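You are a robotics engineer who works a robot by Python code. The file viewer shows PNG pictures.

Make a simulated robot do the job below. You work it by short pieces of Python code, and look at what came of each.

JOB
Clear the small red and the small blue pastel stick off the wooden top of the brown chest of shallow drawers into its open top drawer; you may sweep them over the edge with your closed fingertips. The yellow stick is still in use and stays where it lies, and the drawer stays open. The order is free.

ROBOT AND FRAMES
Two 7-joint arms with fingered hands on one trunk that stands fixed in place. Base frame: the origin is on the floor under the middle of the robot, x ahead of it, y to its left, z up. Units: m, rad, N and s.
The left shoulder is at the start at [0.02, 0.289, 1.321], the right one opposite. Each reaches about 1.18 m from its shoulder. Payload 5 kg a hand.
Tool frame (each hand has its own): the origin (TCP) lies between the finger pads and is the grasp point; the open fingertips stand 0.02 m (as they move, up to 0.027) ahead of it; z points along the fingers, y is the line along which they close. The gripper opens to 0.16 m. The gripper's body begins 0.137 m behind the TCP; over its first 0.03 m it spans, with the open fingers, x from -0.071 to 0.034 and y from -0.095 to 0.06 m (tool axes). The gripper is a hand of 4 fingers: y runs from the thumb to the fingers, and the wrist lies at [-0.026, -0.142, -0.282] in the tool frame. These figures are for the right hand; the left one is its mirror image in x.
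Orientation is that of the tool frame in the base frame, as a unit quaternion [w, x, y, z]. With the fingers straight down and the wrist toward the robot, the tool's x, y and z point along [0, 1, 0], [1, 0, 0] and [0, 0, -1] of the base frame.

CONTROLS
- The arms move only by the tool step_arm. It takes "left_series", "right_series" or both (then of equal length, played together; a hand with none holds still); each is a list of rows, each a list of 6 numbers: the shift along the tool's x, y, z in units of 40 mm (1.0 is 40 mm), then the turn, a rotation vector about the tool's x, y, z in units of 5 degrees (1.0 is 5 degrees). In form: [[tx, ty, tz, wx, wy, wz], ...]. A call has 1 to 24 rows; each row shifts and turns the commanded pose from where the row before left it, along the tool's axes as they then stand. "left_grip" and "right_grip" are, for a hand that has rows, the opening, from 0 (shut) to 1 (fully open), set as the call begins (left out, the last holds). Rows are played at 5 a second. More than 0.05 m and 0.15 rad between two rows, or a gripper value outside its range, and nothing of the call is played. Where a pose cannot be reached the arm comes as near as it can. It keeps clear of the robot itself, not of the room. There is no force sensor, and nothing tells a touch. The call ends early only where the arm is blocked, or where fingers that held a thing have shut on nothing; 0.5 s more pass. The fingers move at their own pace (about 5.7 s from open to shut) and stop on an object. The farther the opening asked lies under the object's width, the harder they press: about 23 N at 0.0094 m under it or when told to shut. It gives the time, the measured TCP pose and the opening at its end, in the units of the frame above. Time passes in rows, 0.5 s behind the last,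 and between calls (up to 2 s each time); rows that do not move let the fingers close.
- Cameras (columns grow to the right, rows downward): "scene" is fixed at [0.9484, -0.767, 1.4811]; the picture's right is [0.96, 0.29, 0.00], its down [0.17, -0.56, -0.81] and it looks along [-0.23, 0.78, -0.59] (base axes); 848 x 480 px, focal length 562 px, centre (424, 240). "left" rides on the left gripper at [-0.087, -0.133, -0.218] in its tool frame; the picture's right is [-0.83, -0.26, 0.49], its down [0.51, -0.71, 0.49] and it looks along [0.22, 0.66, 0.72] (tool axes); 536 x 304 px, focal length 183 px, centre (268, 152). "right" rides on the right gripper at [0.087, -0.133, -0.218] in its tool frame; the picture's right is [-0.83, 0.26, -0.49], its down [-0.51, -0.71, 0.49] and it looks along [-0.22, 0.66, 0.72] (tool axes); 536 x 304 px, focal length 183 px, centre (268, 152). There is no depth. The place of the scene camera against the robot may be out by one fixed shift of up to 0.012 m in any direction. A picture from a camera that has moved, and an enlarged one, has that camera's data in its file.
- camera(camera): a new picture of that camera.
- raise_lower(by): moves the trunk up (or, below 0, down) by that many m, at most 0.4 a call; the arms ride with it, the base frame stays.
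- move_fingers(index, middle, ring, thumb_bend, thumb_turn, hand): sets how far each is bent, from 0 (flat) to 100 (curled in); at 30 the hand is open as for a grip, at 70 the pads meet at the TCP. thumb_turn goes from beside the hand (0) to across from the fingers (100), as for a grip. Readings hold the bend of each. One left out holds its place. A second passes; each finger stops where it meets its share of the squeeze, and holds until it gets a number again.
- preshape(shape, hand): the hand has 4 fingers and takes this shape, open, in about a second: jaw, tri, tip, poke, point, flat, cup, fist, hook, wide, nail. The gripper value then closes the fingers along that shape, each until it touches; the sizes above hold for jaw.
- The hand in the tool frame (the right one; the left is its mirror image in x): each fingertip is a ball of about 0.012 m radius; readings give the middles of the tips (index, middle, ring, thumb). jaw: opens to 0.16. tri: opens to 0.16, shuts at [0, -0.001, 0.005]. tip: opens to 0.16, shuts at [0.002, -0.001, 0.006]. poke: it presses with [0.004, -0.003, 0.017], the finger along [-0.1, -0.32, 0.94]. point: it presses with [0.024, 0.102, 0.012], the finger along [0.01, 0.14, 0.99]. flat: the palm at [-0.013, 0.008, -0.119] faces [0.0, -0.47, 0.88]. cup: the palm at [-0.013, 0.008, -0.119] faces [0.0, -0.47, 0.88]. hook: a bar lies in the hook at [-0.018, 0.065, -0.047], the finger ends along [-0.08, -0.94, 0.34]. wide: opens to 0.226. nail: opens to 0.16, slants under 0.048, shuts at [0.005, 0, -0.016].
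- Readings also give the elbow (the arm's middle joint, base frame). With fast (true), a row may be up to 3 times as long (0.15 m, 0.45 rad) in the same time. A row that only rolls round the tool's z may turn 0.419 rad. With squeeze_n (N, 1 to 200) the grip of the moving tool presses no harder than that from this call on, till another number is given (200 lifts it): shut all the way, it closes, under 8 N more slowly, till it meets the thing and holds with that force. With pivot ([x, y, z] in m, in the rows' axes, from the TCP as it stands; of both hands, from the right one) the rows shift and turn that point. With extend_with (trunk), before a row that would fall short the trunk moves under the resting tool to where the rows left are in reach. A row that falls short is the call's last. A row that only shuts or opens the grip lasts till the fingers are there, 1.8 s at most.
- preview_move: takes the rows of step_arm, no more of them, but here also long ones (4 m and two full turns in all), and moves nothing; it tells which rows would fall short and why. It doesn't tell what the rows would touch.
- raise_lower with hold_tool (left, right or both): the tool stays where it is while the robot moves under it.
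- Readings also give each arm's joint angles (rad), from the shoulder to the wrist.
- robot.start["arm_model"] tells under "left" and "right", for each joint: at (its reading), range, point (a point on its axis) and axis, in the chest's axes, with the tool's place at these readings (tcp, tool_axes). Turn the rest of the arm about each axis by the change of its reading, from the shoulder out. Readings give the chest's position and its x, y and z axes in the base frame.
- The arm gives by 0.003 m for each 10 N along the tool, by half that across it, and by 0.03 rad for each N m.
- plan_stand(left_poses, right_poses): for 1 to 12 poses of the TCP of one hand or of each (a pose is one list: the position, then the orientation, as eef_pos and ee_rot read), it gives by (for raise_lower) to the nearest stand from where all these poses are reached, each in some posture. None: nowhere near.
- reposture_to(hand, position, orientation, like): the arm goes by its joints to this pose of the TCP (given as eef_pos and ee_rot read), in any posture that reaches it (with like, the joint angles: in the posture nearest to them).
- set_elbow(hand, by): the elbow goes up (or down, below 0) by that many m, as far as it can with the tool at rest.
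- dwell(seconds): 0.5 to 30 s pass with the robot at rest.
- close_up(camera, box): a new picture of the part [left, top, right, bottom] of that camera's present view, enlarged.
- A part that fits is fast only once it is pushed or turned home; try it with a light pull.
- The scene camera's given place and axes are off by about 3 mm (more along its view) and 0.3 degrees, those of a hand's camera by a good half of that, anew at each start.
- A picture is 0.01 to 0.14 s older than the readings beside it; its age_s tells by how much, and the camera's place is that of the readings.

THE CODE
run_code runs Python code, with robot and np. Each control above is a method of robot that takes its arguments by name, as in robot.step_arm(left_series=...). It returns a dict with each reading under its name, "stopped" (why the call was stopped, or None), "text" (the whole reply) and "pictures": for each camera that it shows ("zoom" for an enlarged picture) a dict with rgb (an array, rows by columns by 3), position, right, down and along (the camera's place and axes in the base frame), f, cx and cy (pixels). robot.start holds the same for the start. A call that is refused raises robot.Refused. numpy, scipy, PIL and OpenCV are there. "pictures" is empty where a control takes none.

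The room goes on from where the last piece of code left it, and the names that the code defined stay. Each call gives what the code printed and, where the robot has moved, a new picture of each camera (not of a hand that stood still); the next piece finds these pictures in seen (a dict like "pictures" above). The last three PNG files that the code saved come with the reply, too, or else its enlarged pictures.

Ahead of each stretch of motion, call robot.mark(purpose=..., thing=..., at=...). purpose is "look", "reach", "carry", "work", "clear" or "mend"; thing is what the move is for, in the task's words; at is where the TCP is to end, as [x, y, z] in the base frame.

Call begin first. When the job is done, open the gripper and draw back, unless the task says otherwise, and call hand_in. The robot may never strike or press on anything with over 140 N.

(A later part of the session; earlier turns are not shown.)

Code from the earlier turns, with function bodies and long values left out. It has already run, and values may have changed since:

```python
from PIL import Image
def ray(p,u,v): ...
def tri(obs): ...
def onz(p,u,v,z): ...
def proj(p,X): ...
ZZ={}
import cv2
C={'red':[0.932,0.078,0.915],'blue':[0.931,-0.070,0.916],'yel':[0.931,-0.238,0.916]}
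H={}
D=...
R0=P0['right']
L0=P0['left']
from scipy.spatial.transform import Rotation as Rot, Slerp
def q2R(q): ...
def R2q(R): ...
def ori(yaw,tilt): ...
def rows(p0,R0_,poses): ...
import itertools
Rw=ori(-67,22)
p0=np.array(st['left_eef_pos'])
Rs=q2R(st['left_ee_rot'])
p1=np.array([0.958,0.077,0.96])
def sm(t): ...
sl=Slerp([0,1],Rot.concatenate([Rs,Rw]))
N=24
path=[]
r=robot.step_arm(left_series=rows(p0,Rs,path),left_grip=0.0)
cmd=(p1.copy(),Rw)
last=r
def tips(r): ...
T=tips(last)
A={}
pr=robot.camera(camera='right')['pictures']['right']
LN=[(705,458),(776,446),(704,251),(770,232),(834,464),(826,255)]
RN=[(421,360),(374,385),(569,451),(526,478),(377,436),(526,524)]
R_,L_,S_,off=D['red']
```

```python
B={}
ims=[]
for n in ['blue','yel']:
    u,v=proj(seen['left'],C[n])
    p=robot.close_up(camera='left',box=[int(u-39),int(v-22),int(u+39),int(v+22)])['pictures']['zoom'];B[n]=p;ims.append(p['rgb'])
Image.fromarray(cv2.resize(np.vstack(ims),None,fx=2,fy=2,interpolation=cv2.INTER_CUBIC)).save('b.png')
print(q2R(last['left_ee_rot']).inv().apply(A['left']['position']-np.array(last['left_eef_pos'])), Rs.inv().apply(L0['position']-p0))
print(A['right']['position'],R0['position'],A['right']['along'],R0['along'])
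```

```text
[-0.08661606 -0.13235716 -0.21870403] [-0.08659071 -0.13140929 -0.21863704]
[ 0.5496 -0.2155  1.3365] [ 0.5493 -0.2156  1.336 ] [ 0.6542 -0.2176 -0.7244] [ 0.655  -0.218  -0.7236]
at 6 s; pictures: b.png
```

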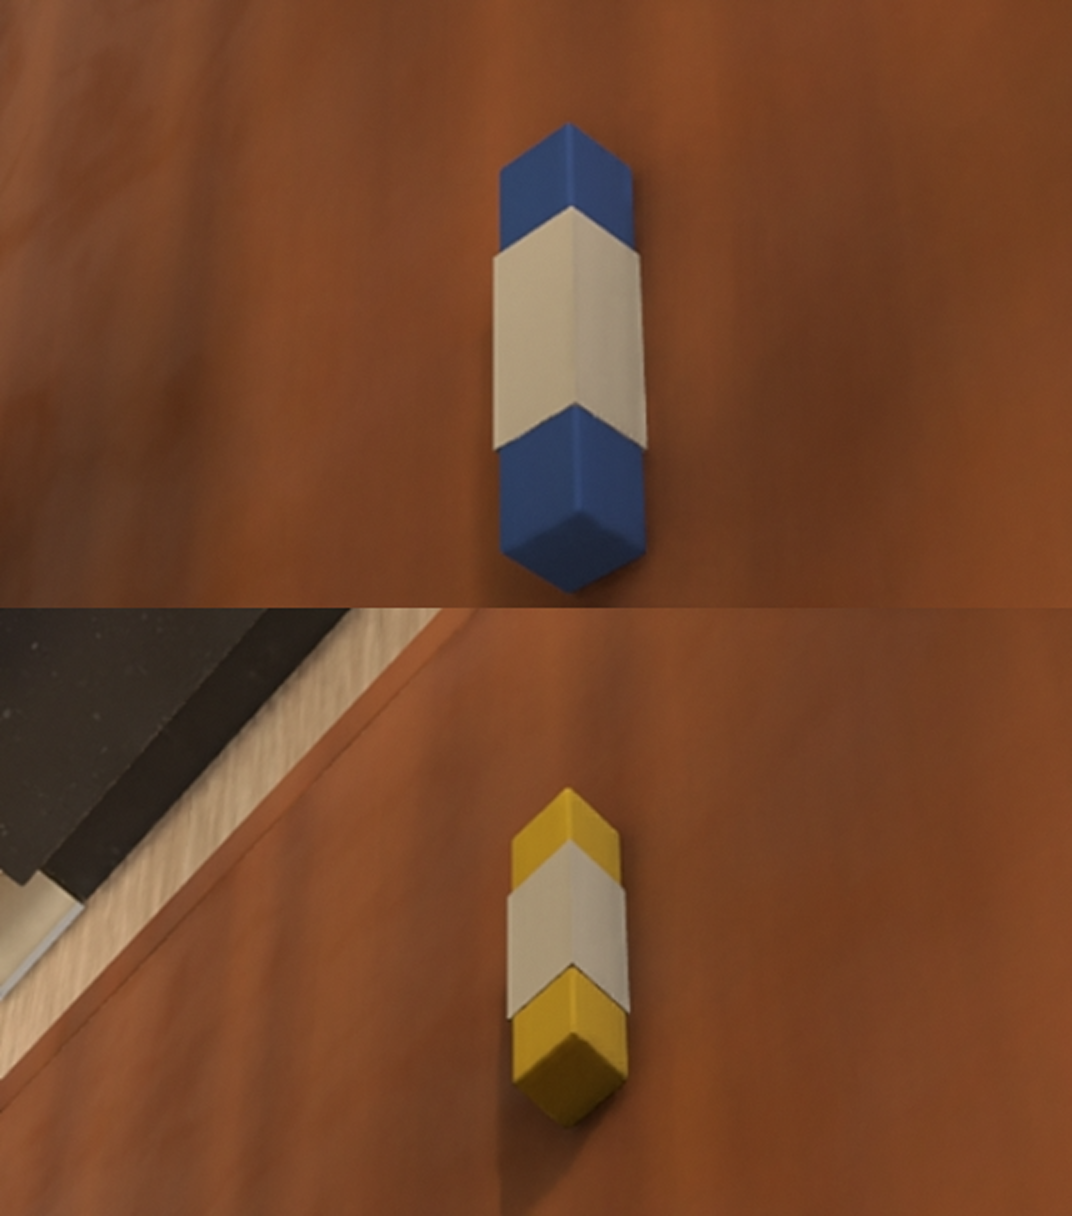

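```python
from scipy.optimize import least_squares
obs=[] # (mount, view, pic, stick, corner, u, v)
names=['red','blue','yel']
for k,n in enumerate(names):
    R_,L_,S_,off=D[n]
    for i in range(6):
        obs.append((1,0,H['right',n],k,i,R_[i][0],R_[i][1]-off));obs.append((2,1,H['left',n],k,i,L_[i][0],L_[i][1]-off))
        if i<4: obs.append((0,None,ZZ[n],k,i,*S_[i]))
LB=[(494,449),(576,402),(494,257),(572,205),(647,448),(639,255)]
LY=[(508,1018),(573,963),(508,894),(570,839),(630,1012),(625,889)]
for i in range(6):
    obs.append((2,2,A['left'],0,i,LN[i][0]/2,LN[i][1]/2));obs.append((1,3,A['right'],0,i,RN[i][0]/2,RN[i][1]/2))
    obs.append((2,2,B['blue'],1,i,LB[i][0]/2,LB[i][1]/2));obs.append((2,2,B['yel'],2,i,LY[i][0]/2,LY[i][1]/2-304))
cs=np.array([[1,1,1],[-1,1,1],[1,-1,1],[-1,-1,1],[-1,1,0],[-1,-1,0]])
def camc(x,m,v,p):
    M=np.array([p['right'],p['down'],p['along']]).T
    e=x[9+6*m:15+6*m].copy()
    if v is not None: e=e+x[27+6*v:33+6*v]
    M2=M@Rot.from_rotvec(e[3:]).as_matrix()
    q=dict(p);q.update(position=p['position']+M@e[:3],right=M2[:,0],down=M2[:,1],along=M2[:,2]);return q
sig=np.r_[[.007]*3,[.005]*3,[.0015,.0015,.0025],[.003]*3,[.0015,.0015,.0025],[.003]*3,([.0005]*3+[.001]*3)*4]
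def res(x):
    o=[]
    for m,v,p,k,i,u,w in obs:
        X=np.array([x[2*k]+cs[i,0]*x[7]/2,x[2*k+1]+cs[i,1]*x[8]/2,x[6]+cs[i,2]*x[7]])
        o+=list((proj(camc(x,m,v,p),X)-[u,w])/1.5)
    o+=list((proj(camc(x,0,None,A['scene']),T[0])-[410,225])/8)
    o+=list((proj(camc(x,2,2,A['left']),T[0])-[239,105])/6)
    o+=list((proj(camc(x,1,3,A['right']),T[0])-[295,141])/5)
    return np.r_[o,x[9:]/sig]
x0=np.r_[0.933,0.077,0.933,-0.072,0.933,-0.241,0.904,0.014,0.035,np.zeros(42)]
so=least_squares(res,x0,x_scale=0.003);xb=so.x
print(xb[:9].round(4),np.sqrt(np.diag(np.linalg.inv(so.jac.T@so.jac)))[:9].round(4),so.cost);print(xb[9:].reshape(-1,6).round(4))
print('nail',tri([(camc(xb,0,None,A['scene']),803/2,563/2),(camc(xb,1,3,A['right']),632/2,342/2),(camc(xb,2,2,A['left']),556/2,198/2)]))
```

```text
[ 0.9353  0.0802  0.9353 -0.0698  0.9352 -0.2398  0.9006  0.0143  0.0351] [0.0008 0.0007 0.0009 0.0008 0.001  0.0011 0.0012 0.0001 0.0001] 18.486881325226094
[[ 0.0066  0.0001  0.0022  0.0011 -0.0005 -0.0012]
 [-0.0002  0.0012 -0.0016 -0.0027 -0.0008  0.0003]
 [-0.0003  0.0003  0.0015 -0.0013 -0.0022  0.0015]
 [ 0.      0.0001 -0.     -0.0002  0.      0.0001]
 [ 0.0001  0.      0.     -0.0002 -0.0003 -0.0001]
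 [-0.0001  0.      0.0001  0.0001  0.      0.0003]
 [-0.      0.     -0.     -0.0001 -0.0001 -0.0001]]
nail (array([0.9553, 0.0581, 0.9415]), [0.0007, 0.0016, 0.0021])
at 6 s; pictures: none, as the robot has not moved
```

```python
Rw2=Rot.from_euler('x',-4,degrees=True)*ori(-64,22)
print(Rw2.apply(np.array(last['left_fingertips'])).round(4))
def bez(P,t):
    P=[np.array(p,float) for p in P]
    while len(P)>1: P=[a+(b-a)*t for a,b in zip(P[:-1],P[1:])]
    return P[0]
p2=np.array([0.971,0.0805,0.9225])
sl2=Slerp([0,1],Rot.concatenate([Rw,Rw2]))
n=5
path=[(bez([p1,[0.971,0.0805,0.95],p2],sm(i/n)),sl2(sm(i/n))) for i in range(1,n+1)]
rw=rows(*cmd,path)
pv=robot.preview_move(left_series=rw+rows(p2,Rw2,[([0.80,0.0805,0.9225],Rw2),([0.971,-0.0695,0.955],Rw2),([0.971,-0.0695,0.9225],Rw2),([0.80,-0.0695,0.9225],Rw2)]));print(pv['text'])
assert 'every row is in reach' in pv['text']
robot.mark(purpose='reach',thing='small red pastel stick',at=p2.tolist())
last=robot.step_arm(left_series=rw);cmd=(p2.copy(),Rw2)
print(last['stopped'],last['left_eef_pos'],tips(last).round(4),last['left_joint angles'])
def look(X,tag):
    out={}
    for cam,w,h in [('scene',60,34),('left',60,34),('right',45,26)]:
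        pp=robot.camera(camera=cam)['pictures'][cam]
        u,v=proj(pp,X)
        p=robot.close_up(camera=cam,box=[max(0,int(u-w)),max(0,int(v-h)),int(u+w),int(v+h)])['pictures']['zoom'];out[cam]=p
        Image.fromarray(p['rgb']).save(f'{tag}_{cam}.png')
    return out
A2=look([0.955,0.08,0.915],'c')
```

```text
[[-0.0025 -0.0133 -0.0074]
 [ 0.0206  0.0025  0.0016]
 [ 0.0441  0.0149  0.0172]
 [-0.0022  0.0117 -0.0061]]
every row is in reach
left fingertips at the last pose, as now bent (base frame): [[0.797, -0.083, 0.917], [0.82, -0.068, 0.926], [0.844, -0.055, 0.942], [0.797, -0.059, 0.918]]
None [0.9714, 0.0803, 0.9248] [[0.9683 0.0664 0.9185]
 [0.992  0.0829 0.9264]
 [1.0155 0.0955 0.9419]
 [0.9688 0.0905 0.9192]] [1.55, 0.3, 1.133, 0.834, -0.592, -0.417, -1.241]
at 9 s; pictures: scene, left, c_scene.png, c_left.png, c_right.png
```

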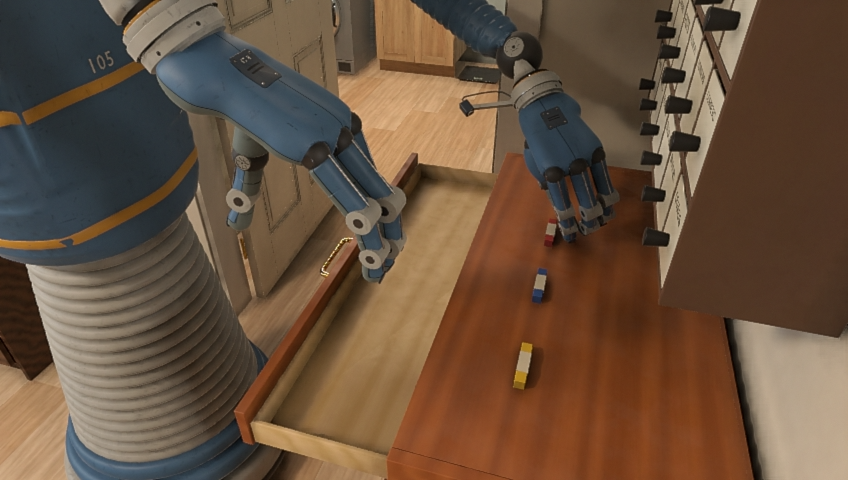

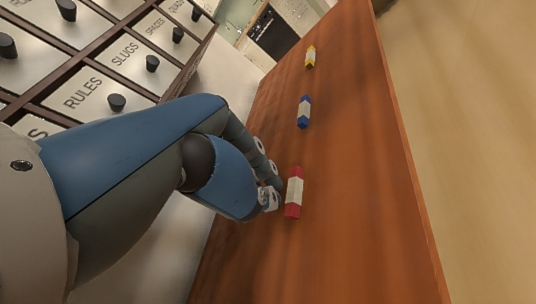

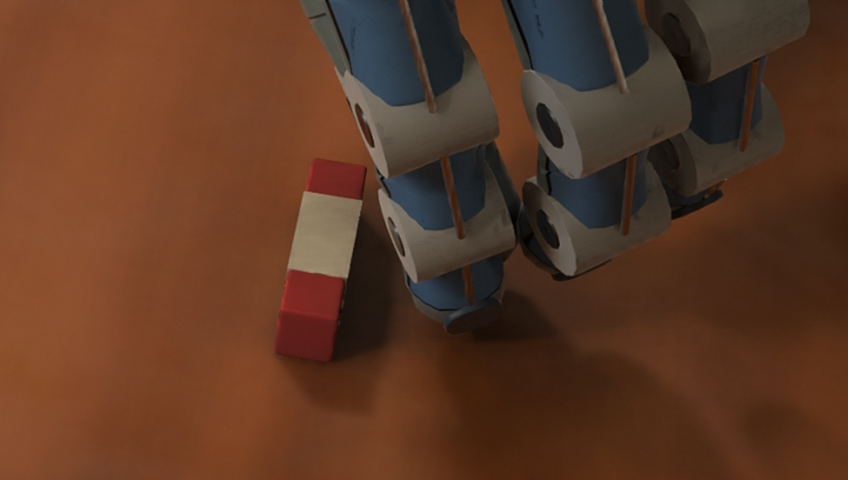

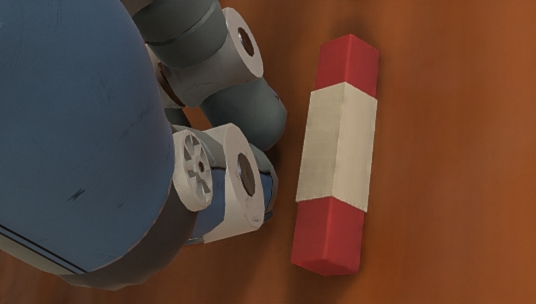

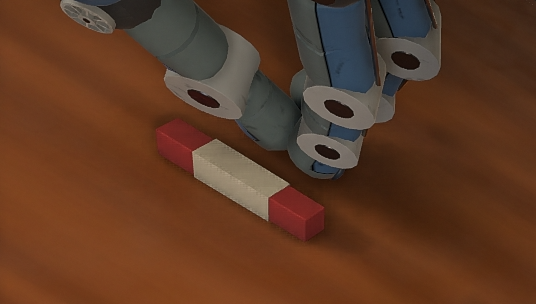

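```python
p3=np.array([0.803,0.082,0.921]);n=14
path=[(p2+(p3-p2)*np.array([sm(i/n),sm(i/2),sm(i/2)]),Rw2) for i in range(1,n+1)]
robot.mark(purpose='work',thing='small red pastel stick',at=p3.tolist())
last=robot.step_arm(left_series=rows(*cmd,path));cmd=(p3.copy(),Rw2)
print(last['stopped'],last['left_eef_pos'],tips(last).round(4),last['left_joint angles'],last['left_elbow'])
Image.fromarray(robot.camera(camera='right')['pictures']['right']['rgb']).resize((1072,608),Image.LANCZOS).save('d_right.png')
```

```text
None [0.8013, 0.0818, 0.9236] [[0.7981 0.0679 0.9174]
 [0.8213 0.0846 0.9248]
 [0.8454 0.0968 0.9408]
 [0.8004 0.0877 0.9192]] [1.887, 0.457, 0.696, 1.593, -0.581, 0.08, -0.997] [0.4194, 0.4651, 1.4238]
at 12 s; pictures: scene, left, d_right.png
```

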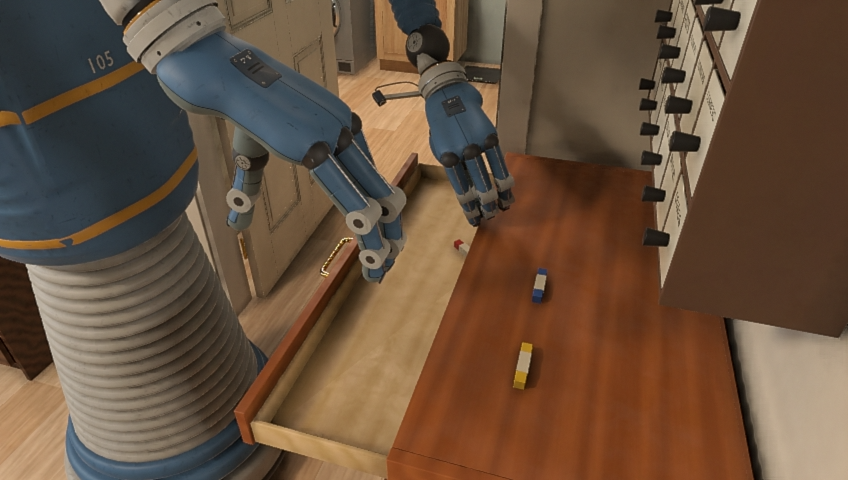

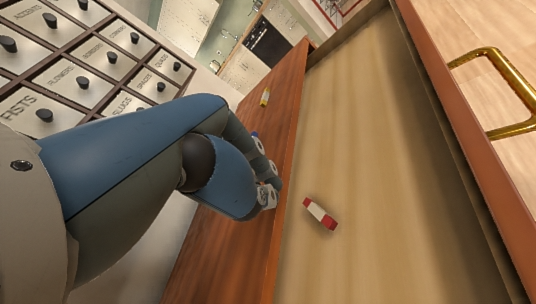

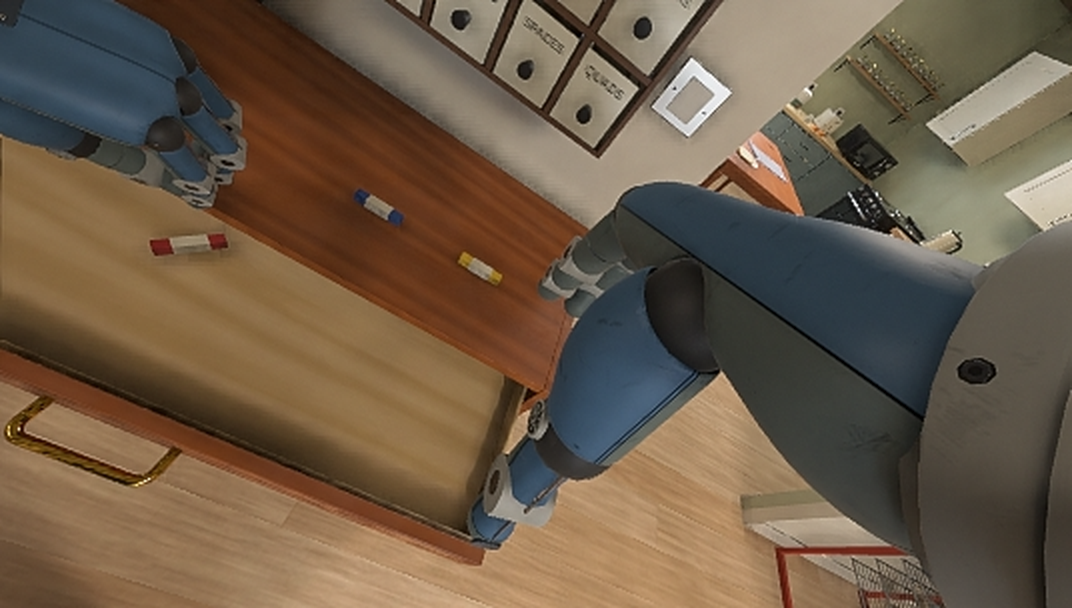

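```python
print(last['left_bend'],last['left_fingertips'])
p4=np.array([0.971,-0.0675,0.9215]);n=14
ctrl=[p3,[0.85,0.04,0.965],[0.978,-0.069,0.985],p4]
off_=Rw2.apply(np.array(last['left_fingertips']))
lo,hi=np.array([0.928,-0.105,0.90]),np.array([0.9425,-0.035,0.915])
pts=np.array(list(itertools.product(np.linspace(-0.039,0.08,4),np.linspace(-0.107,0.07,6),np.linspace(-0.206,0.027,12))))
dm=[];dk=[]
for t in np.linspace(0,1,100):
    p=bez(ctrl,t);c=p+off_;dm.append(np.linalg.norm(c-np.clip(c,lo,hi),axis=1).min()-0.014)
    W=p+Rw2.apply(pts);dk.append(np.hypot(np.maximum(1.028-W[:,0],0),np.maximum(1.13-W[:,2],0)).min())
print(min(dm),min(dk))
path=[(bez(ctrl,sm(i/n)),Rw2) for i in range(1,n+1)]
rw=rows(*cmd,path);print(np.linalg.norm(np.array(rw)[:,:3],axis=1).round(2))
print(robot.preview_move(left_series=rw)['text'])
```

```text
[70.0, 71.0, 71.0, 71.0, 100.0] [[-0.011, 0.0096, 0.0055], [0.0183, 0.0059, 0.0062], [0.0489, 0.0086, -0.0003], [0.0006, -0.0066, 0.0033]]
0.011296480221912425 0.024092725838557046
[0.09 0.25 0.42 0.58 0.71 0.8  0.81 0.75 0.62 0.47 0.34 0.25 0.18 0.07]
every row is in reach
left fingertips at the last pose, as now bent (base frame): [[0.967, -0.081, 0.917], [0.991, -0.064, 0.925], [1.015, -0.053, 0.941], [0.969, -0.06, 0.919]]
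at 12 s; pictures: scene
```

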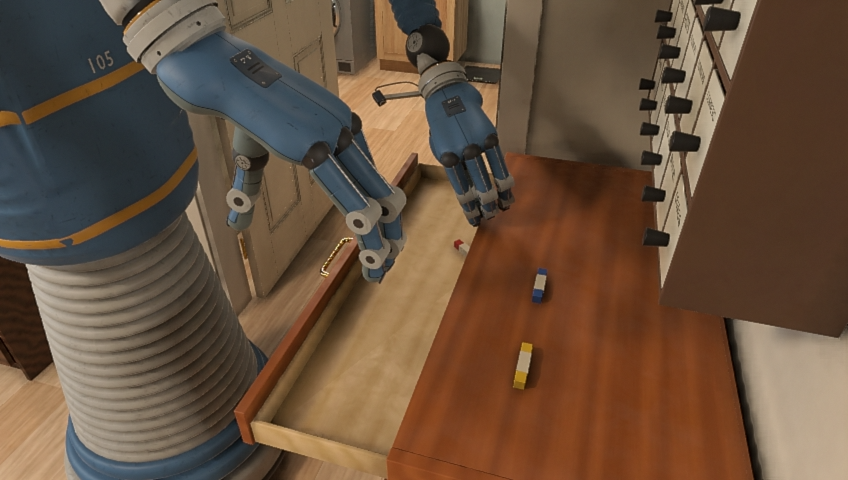

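```python
Rw3=Rot.from_euler('x',-5,degrees=True)*ori(-61,22)
sl3=Slerp([0,1],Rot.concatenate([Rw2,Rw3]))
path=[(bez(ctrl,sm(i/n)),sl3(sm(i/n))) for i in range(1,n+1)]
rw=rows(*cmd,path)
assert 'every row is in reach' in robot.preview_move(left_series=rw)['text']
robot.mark(purpose='reach',thing='small blue pastel stick',at=p4.tolist())
last=robot.step_arm(left_series=rw);cmd=(p4.copy(),Rw3)
print(last['stopped'],last['left_eef_pos'],tips(last).round(4),last['left_joint angles'],last['left_bend'])
A3=look([0.955,-0.07,0.915],'e')
```

```text
None [0.9704, -0.0682, 0.9236] [[ 0.9666 -0.0823  0.9163]
 [ 0.9898 -0.0646  0.9261]
 [ 1.0139 -0.0507  0.9399]
 [ 0.9693 -0.0624  0.9209]] [1.559, 0.044, 1.0, 0.7, -0.524, -0.314, -1.065] [70.0, 71.0, 71.0, 71.0, 100.0]
at 17 s; pictures: scene, left, e_scene.png, e_left.png, e_right.png
```

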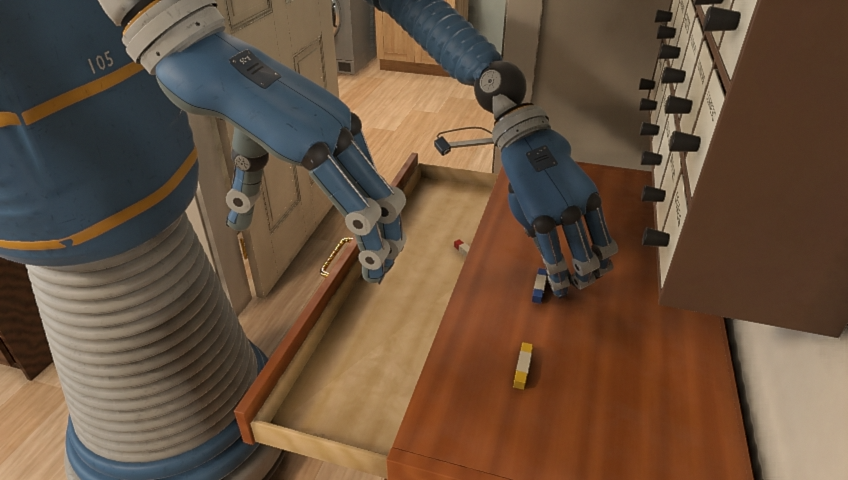

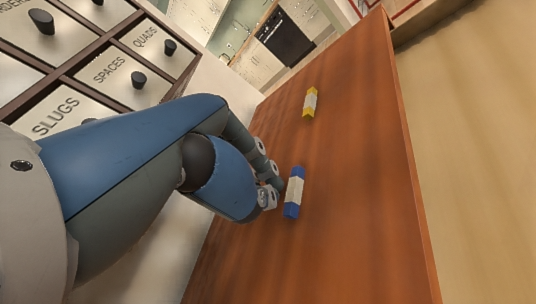

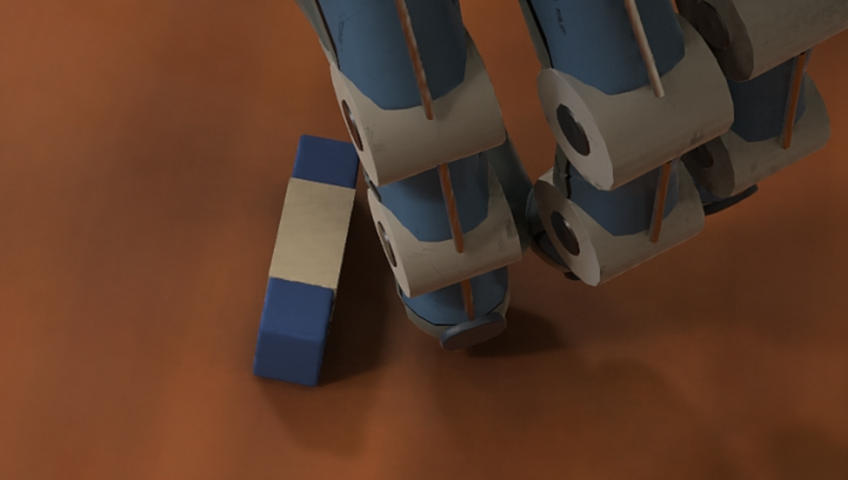

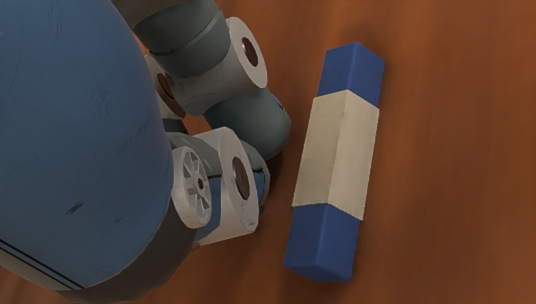

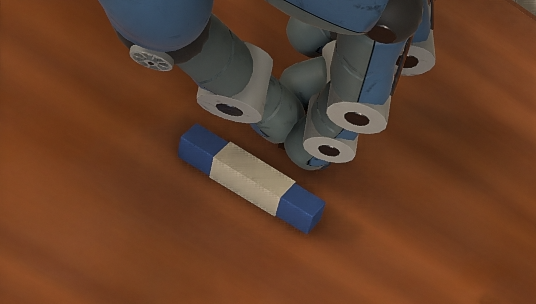

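```python
p5=np.array([0.803,-0.0675,0.9215]);n=14
path=[(p4+(p5-p4)*sm(i/n),Rw3) for i in range(1,n+1)]
robot.mark(purpose='work',thing='small blue pastel stick',at=p5.tolist())
last=robot.step_arm(left_series=rows(*cmd,path));cmd=(p5.copy(),Rw3)
print(last['stopped'],last['left_eef_pos'],tips(last).round(4),last['left_joint angles'],last['left_elbow'])
Image.fromarray(robot.camera(camera='right')['pictures']['right']['rgb']).resize((1072,608),Image.LANCZOS).save('f_right.png')
```

```text
None [0.8, -0.0661, 0.9236] [[ 0.7962 -0.0802  0.9163]
 [ 0.8203 -0.061   0.926 ]
 [ 0.8435 -0.0486  0.94  ]
 [ 0.7977 -0.0599  0.9198]] [1.93, 0.099, 0.593, 1.513, -0.393, 0.239, -0.824] [0.451, 0.313, 1.4479]
at 21 s; pictures: scene, left, f_right.png
```

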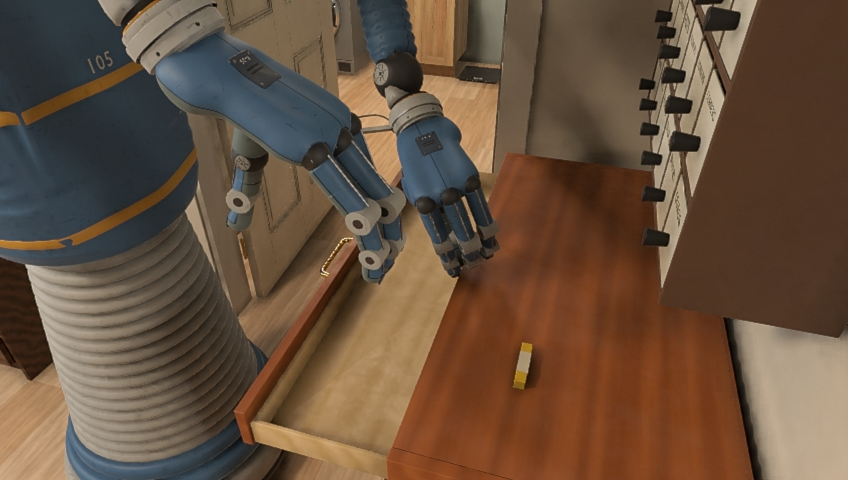

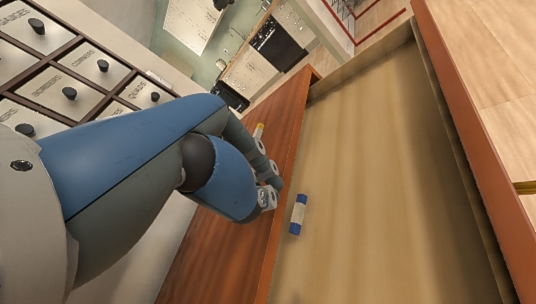

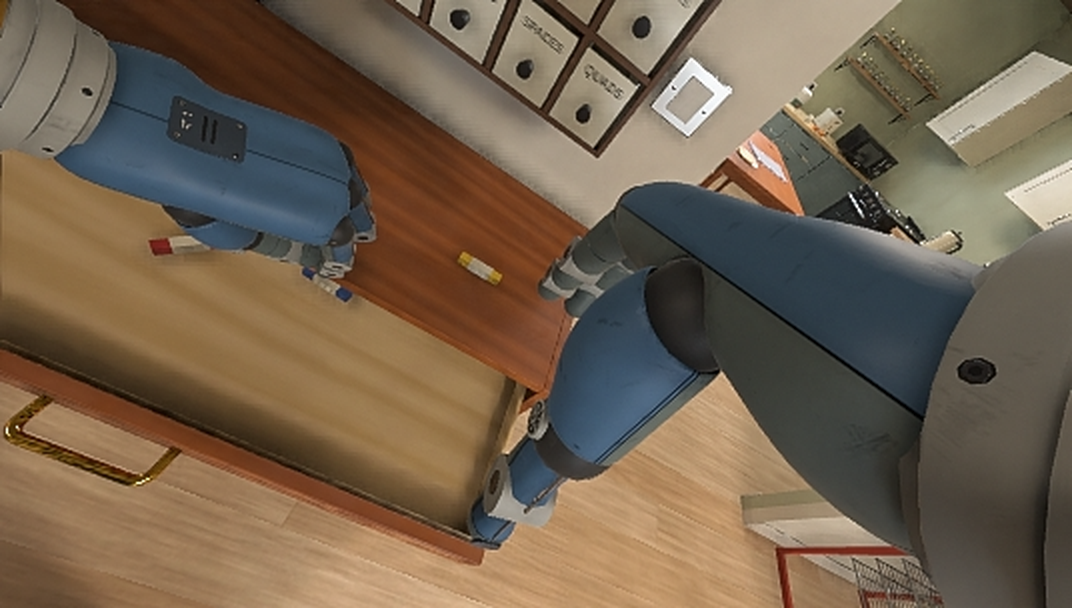

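```python
prn=robot.camera(camera='right')['pictures']['right']
print('blue',tri([(seen['left'],298.5,214.5),(prn,163.7,142.5)]))
p6=np.array([0.77,0.06,1.08]);n=14
path=[(bez([p5,[0.795,-0.05,1.0],p6],sm(i/n)),Rw3) for i in range(1,n+1)]
rw=rows(*cmd,path)
assert 'every row is in reach' in robot.preview_move(left_series=rw)['text']
robot.mark(purpose='clear',thing='chest of shallow drawers',at=p6.tolist())
last=robot.step_arm(left_series=rw,left_grip=1.0);cmd=(p6.copy(),Rw3)
print(last['stopped'],last['left_eef_pos'],last['left_gripper_width'])
pz=robot.close_up(camera='right',box=[30,60,290,208])['pictures']['zoom']
Image.fromarray(pz['rgb']).resize((1072,608),Image.LANCZOS).save('g_right.png')
py=robot.close_up(camera='scene',box=[475,338,574,394])['pictures']['zoom']
Image.fromarray(np.hstack([ZZ['yel']['rgb'][:,250:600],py['rgb'][:,250:600]])).save('g_yel.png')
```

```text
blue (array([ 0.8329, -0.0677,  0.8268]), [0.0001, 0.0001])
None [0.7689, 0.0603, 1.0799] 0.1495
at 25 s; pictures: scene, left, g_right.png, g_yel.png
```

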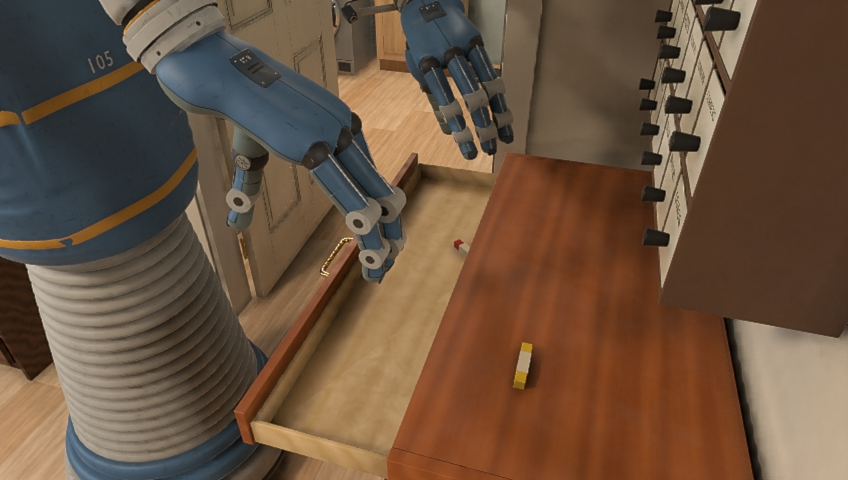

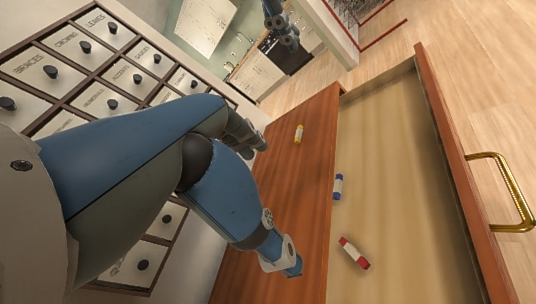

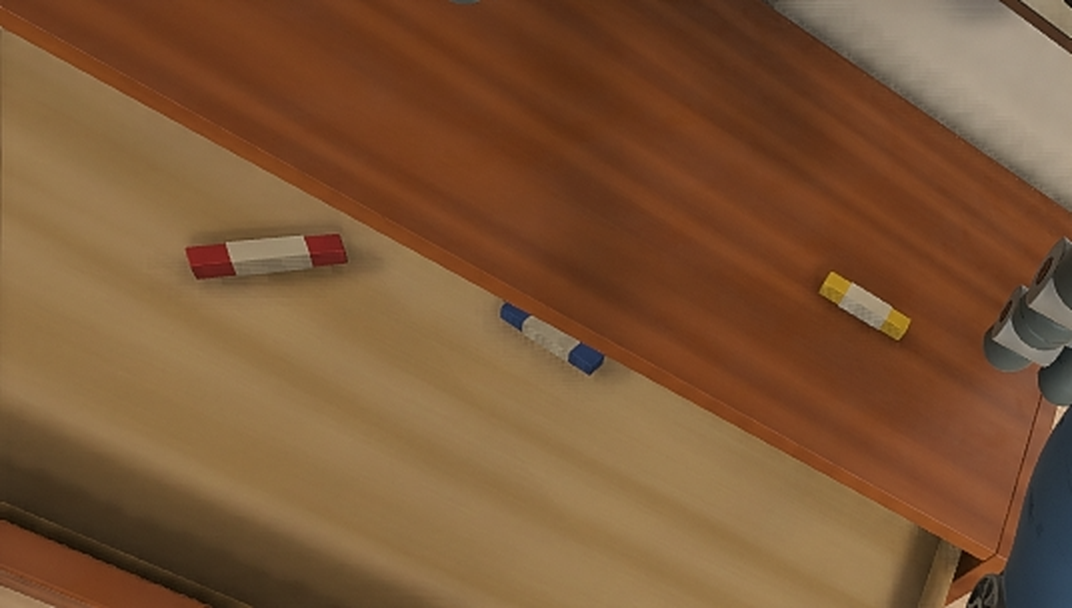

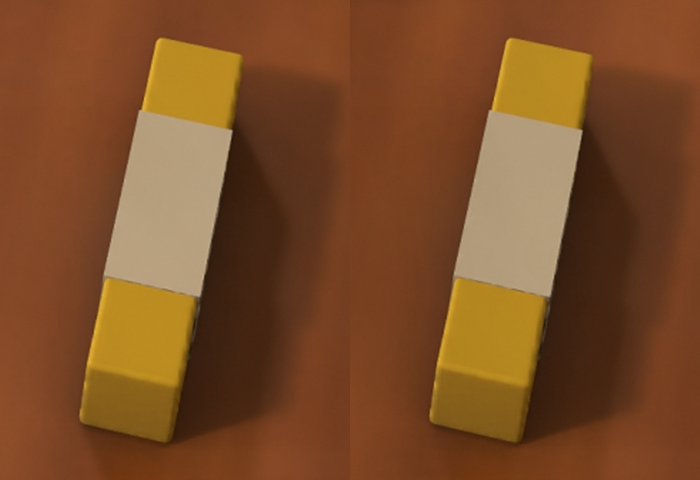

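Request:
hand_in()

```text
Handed in.
```

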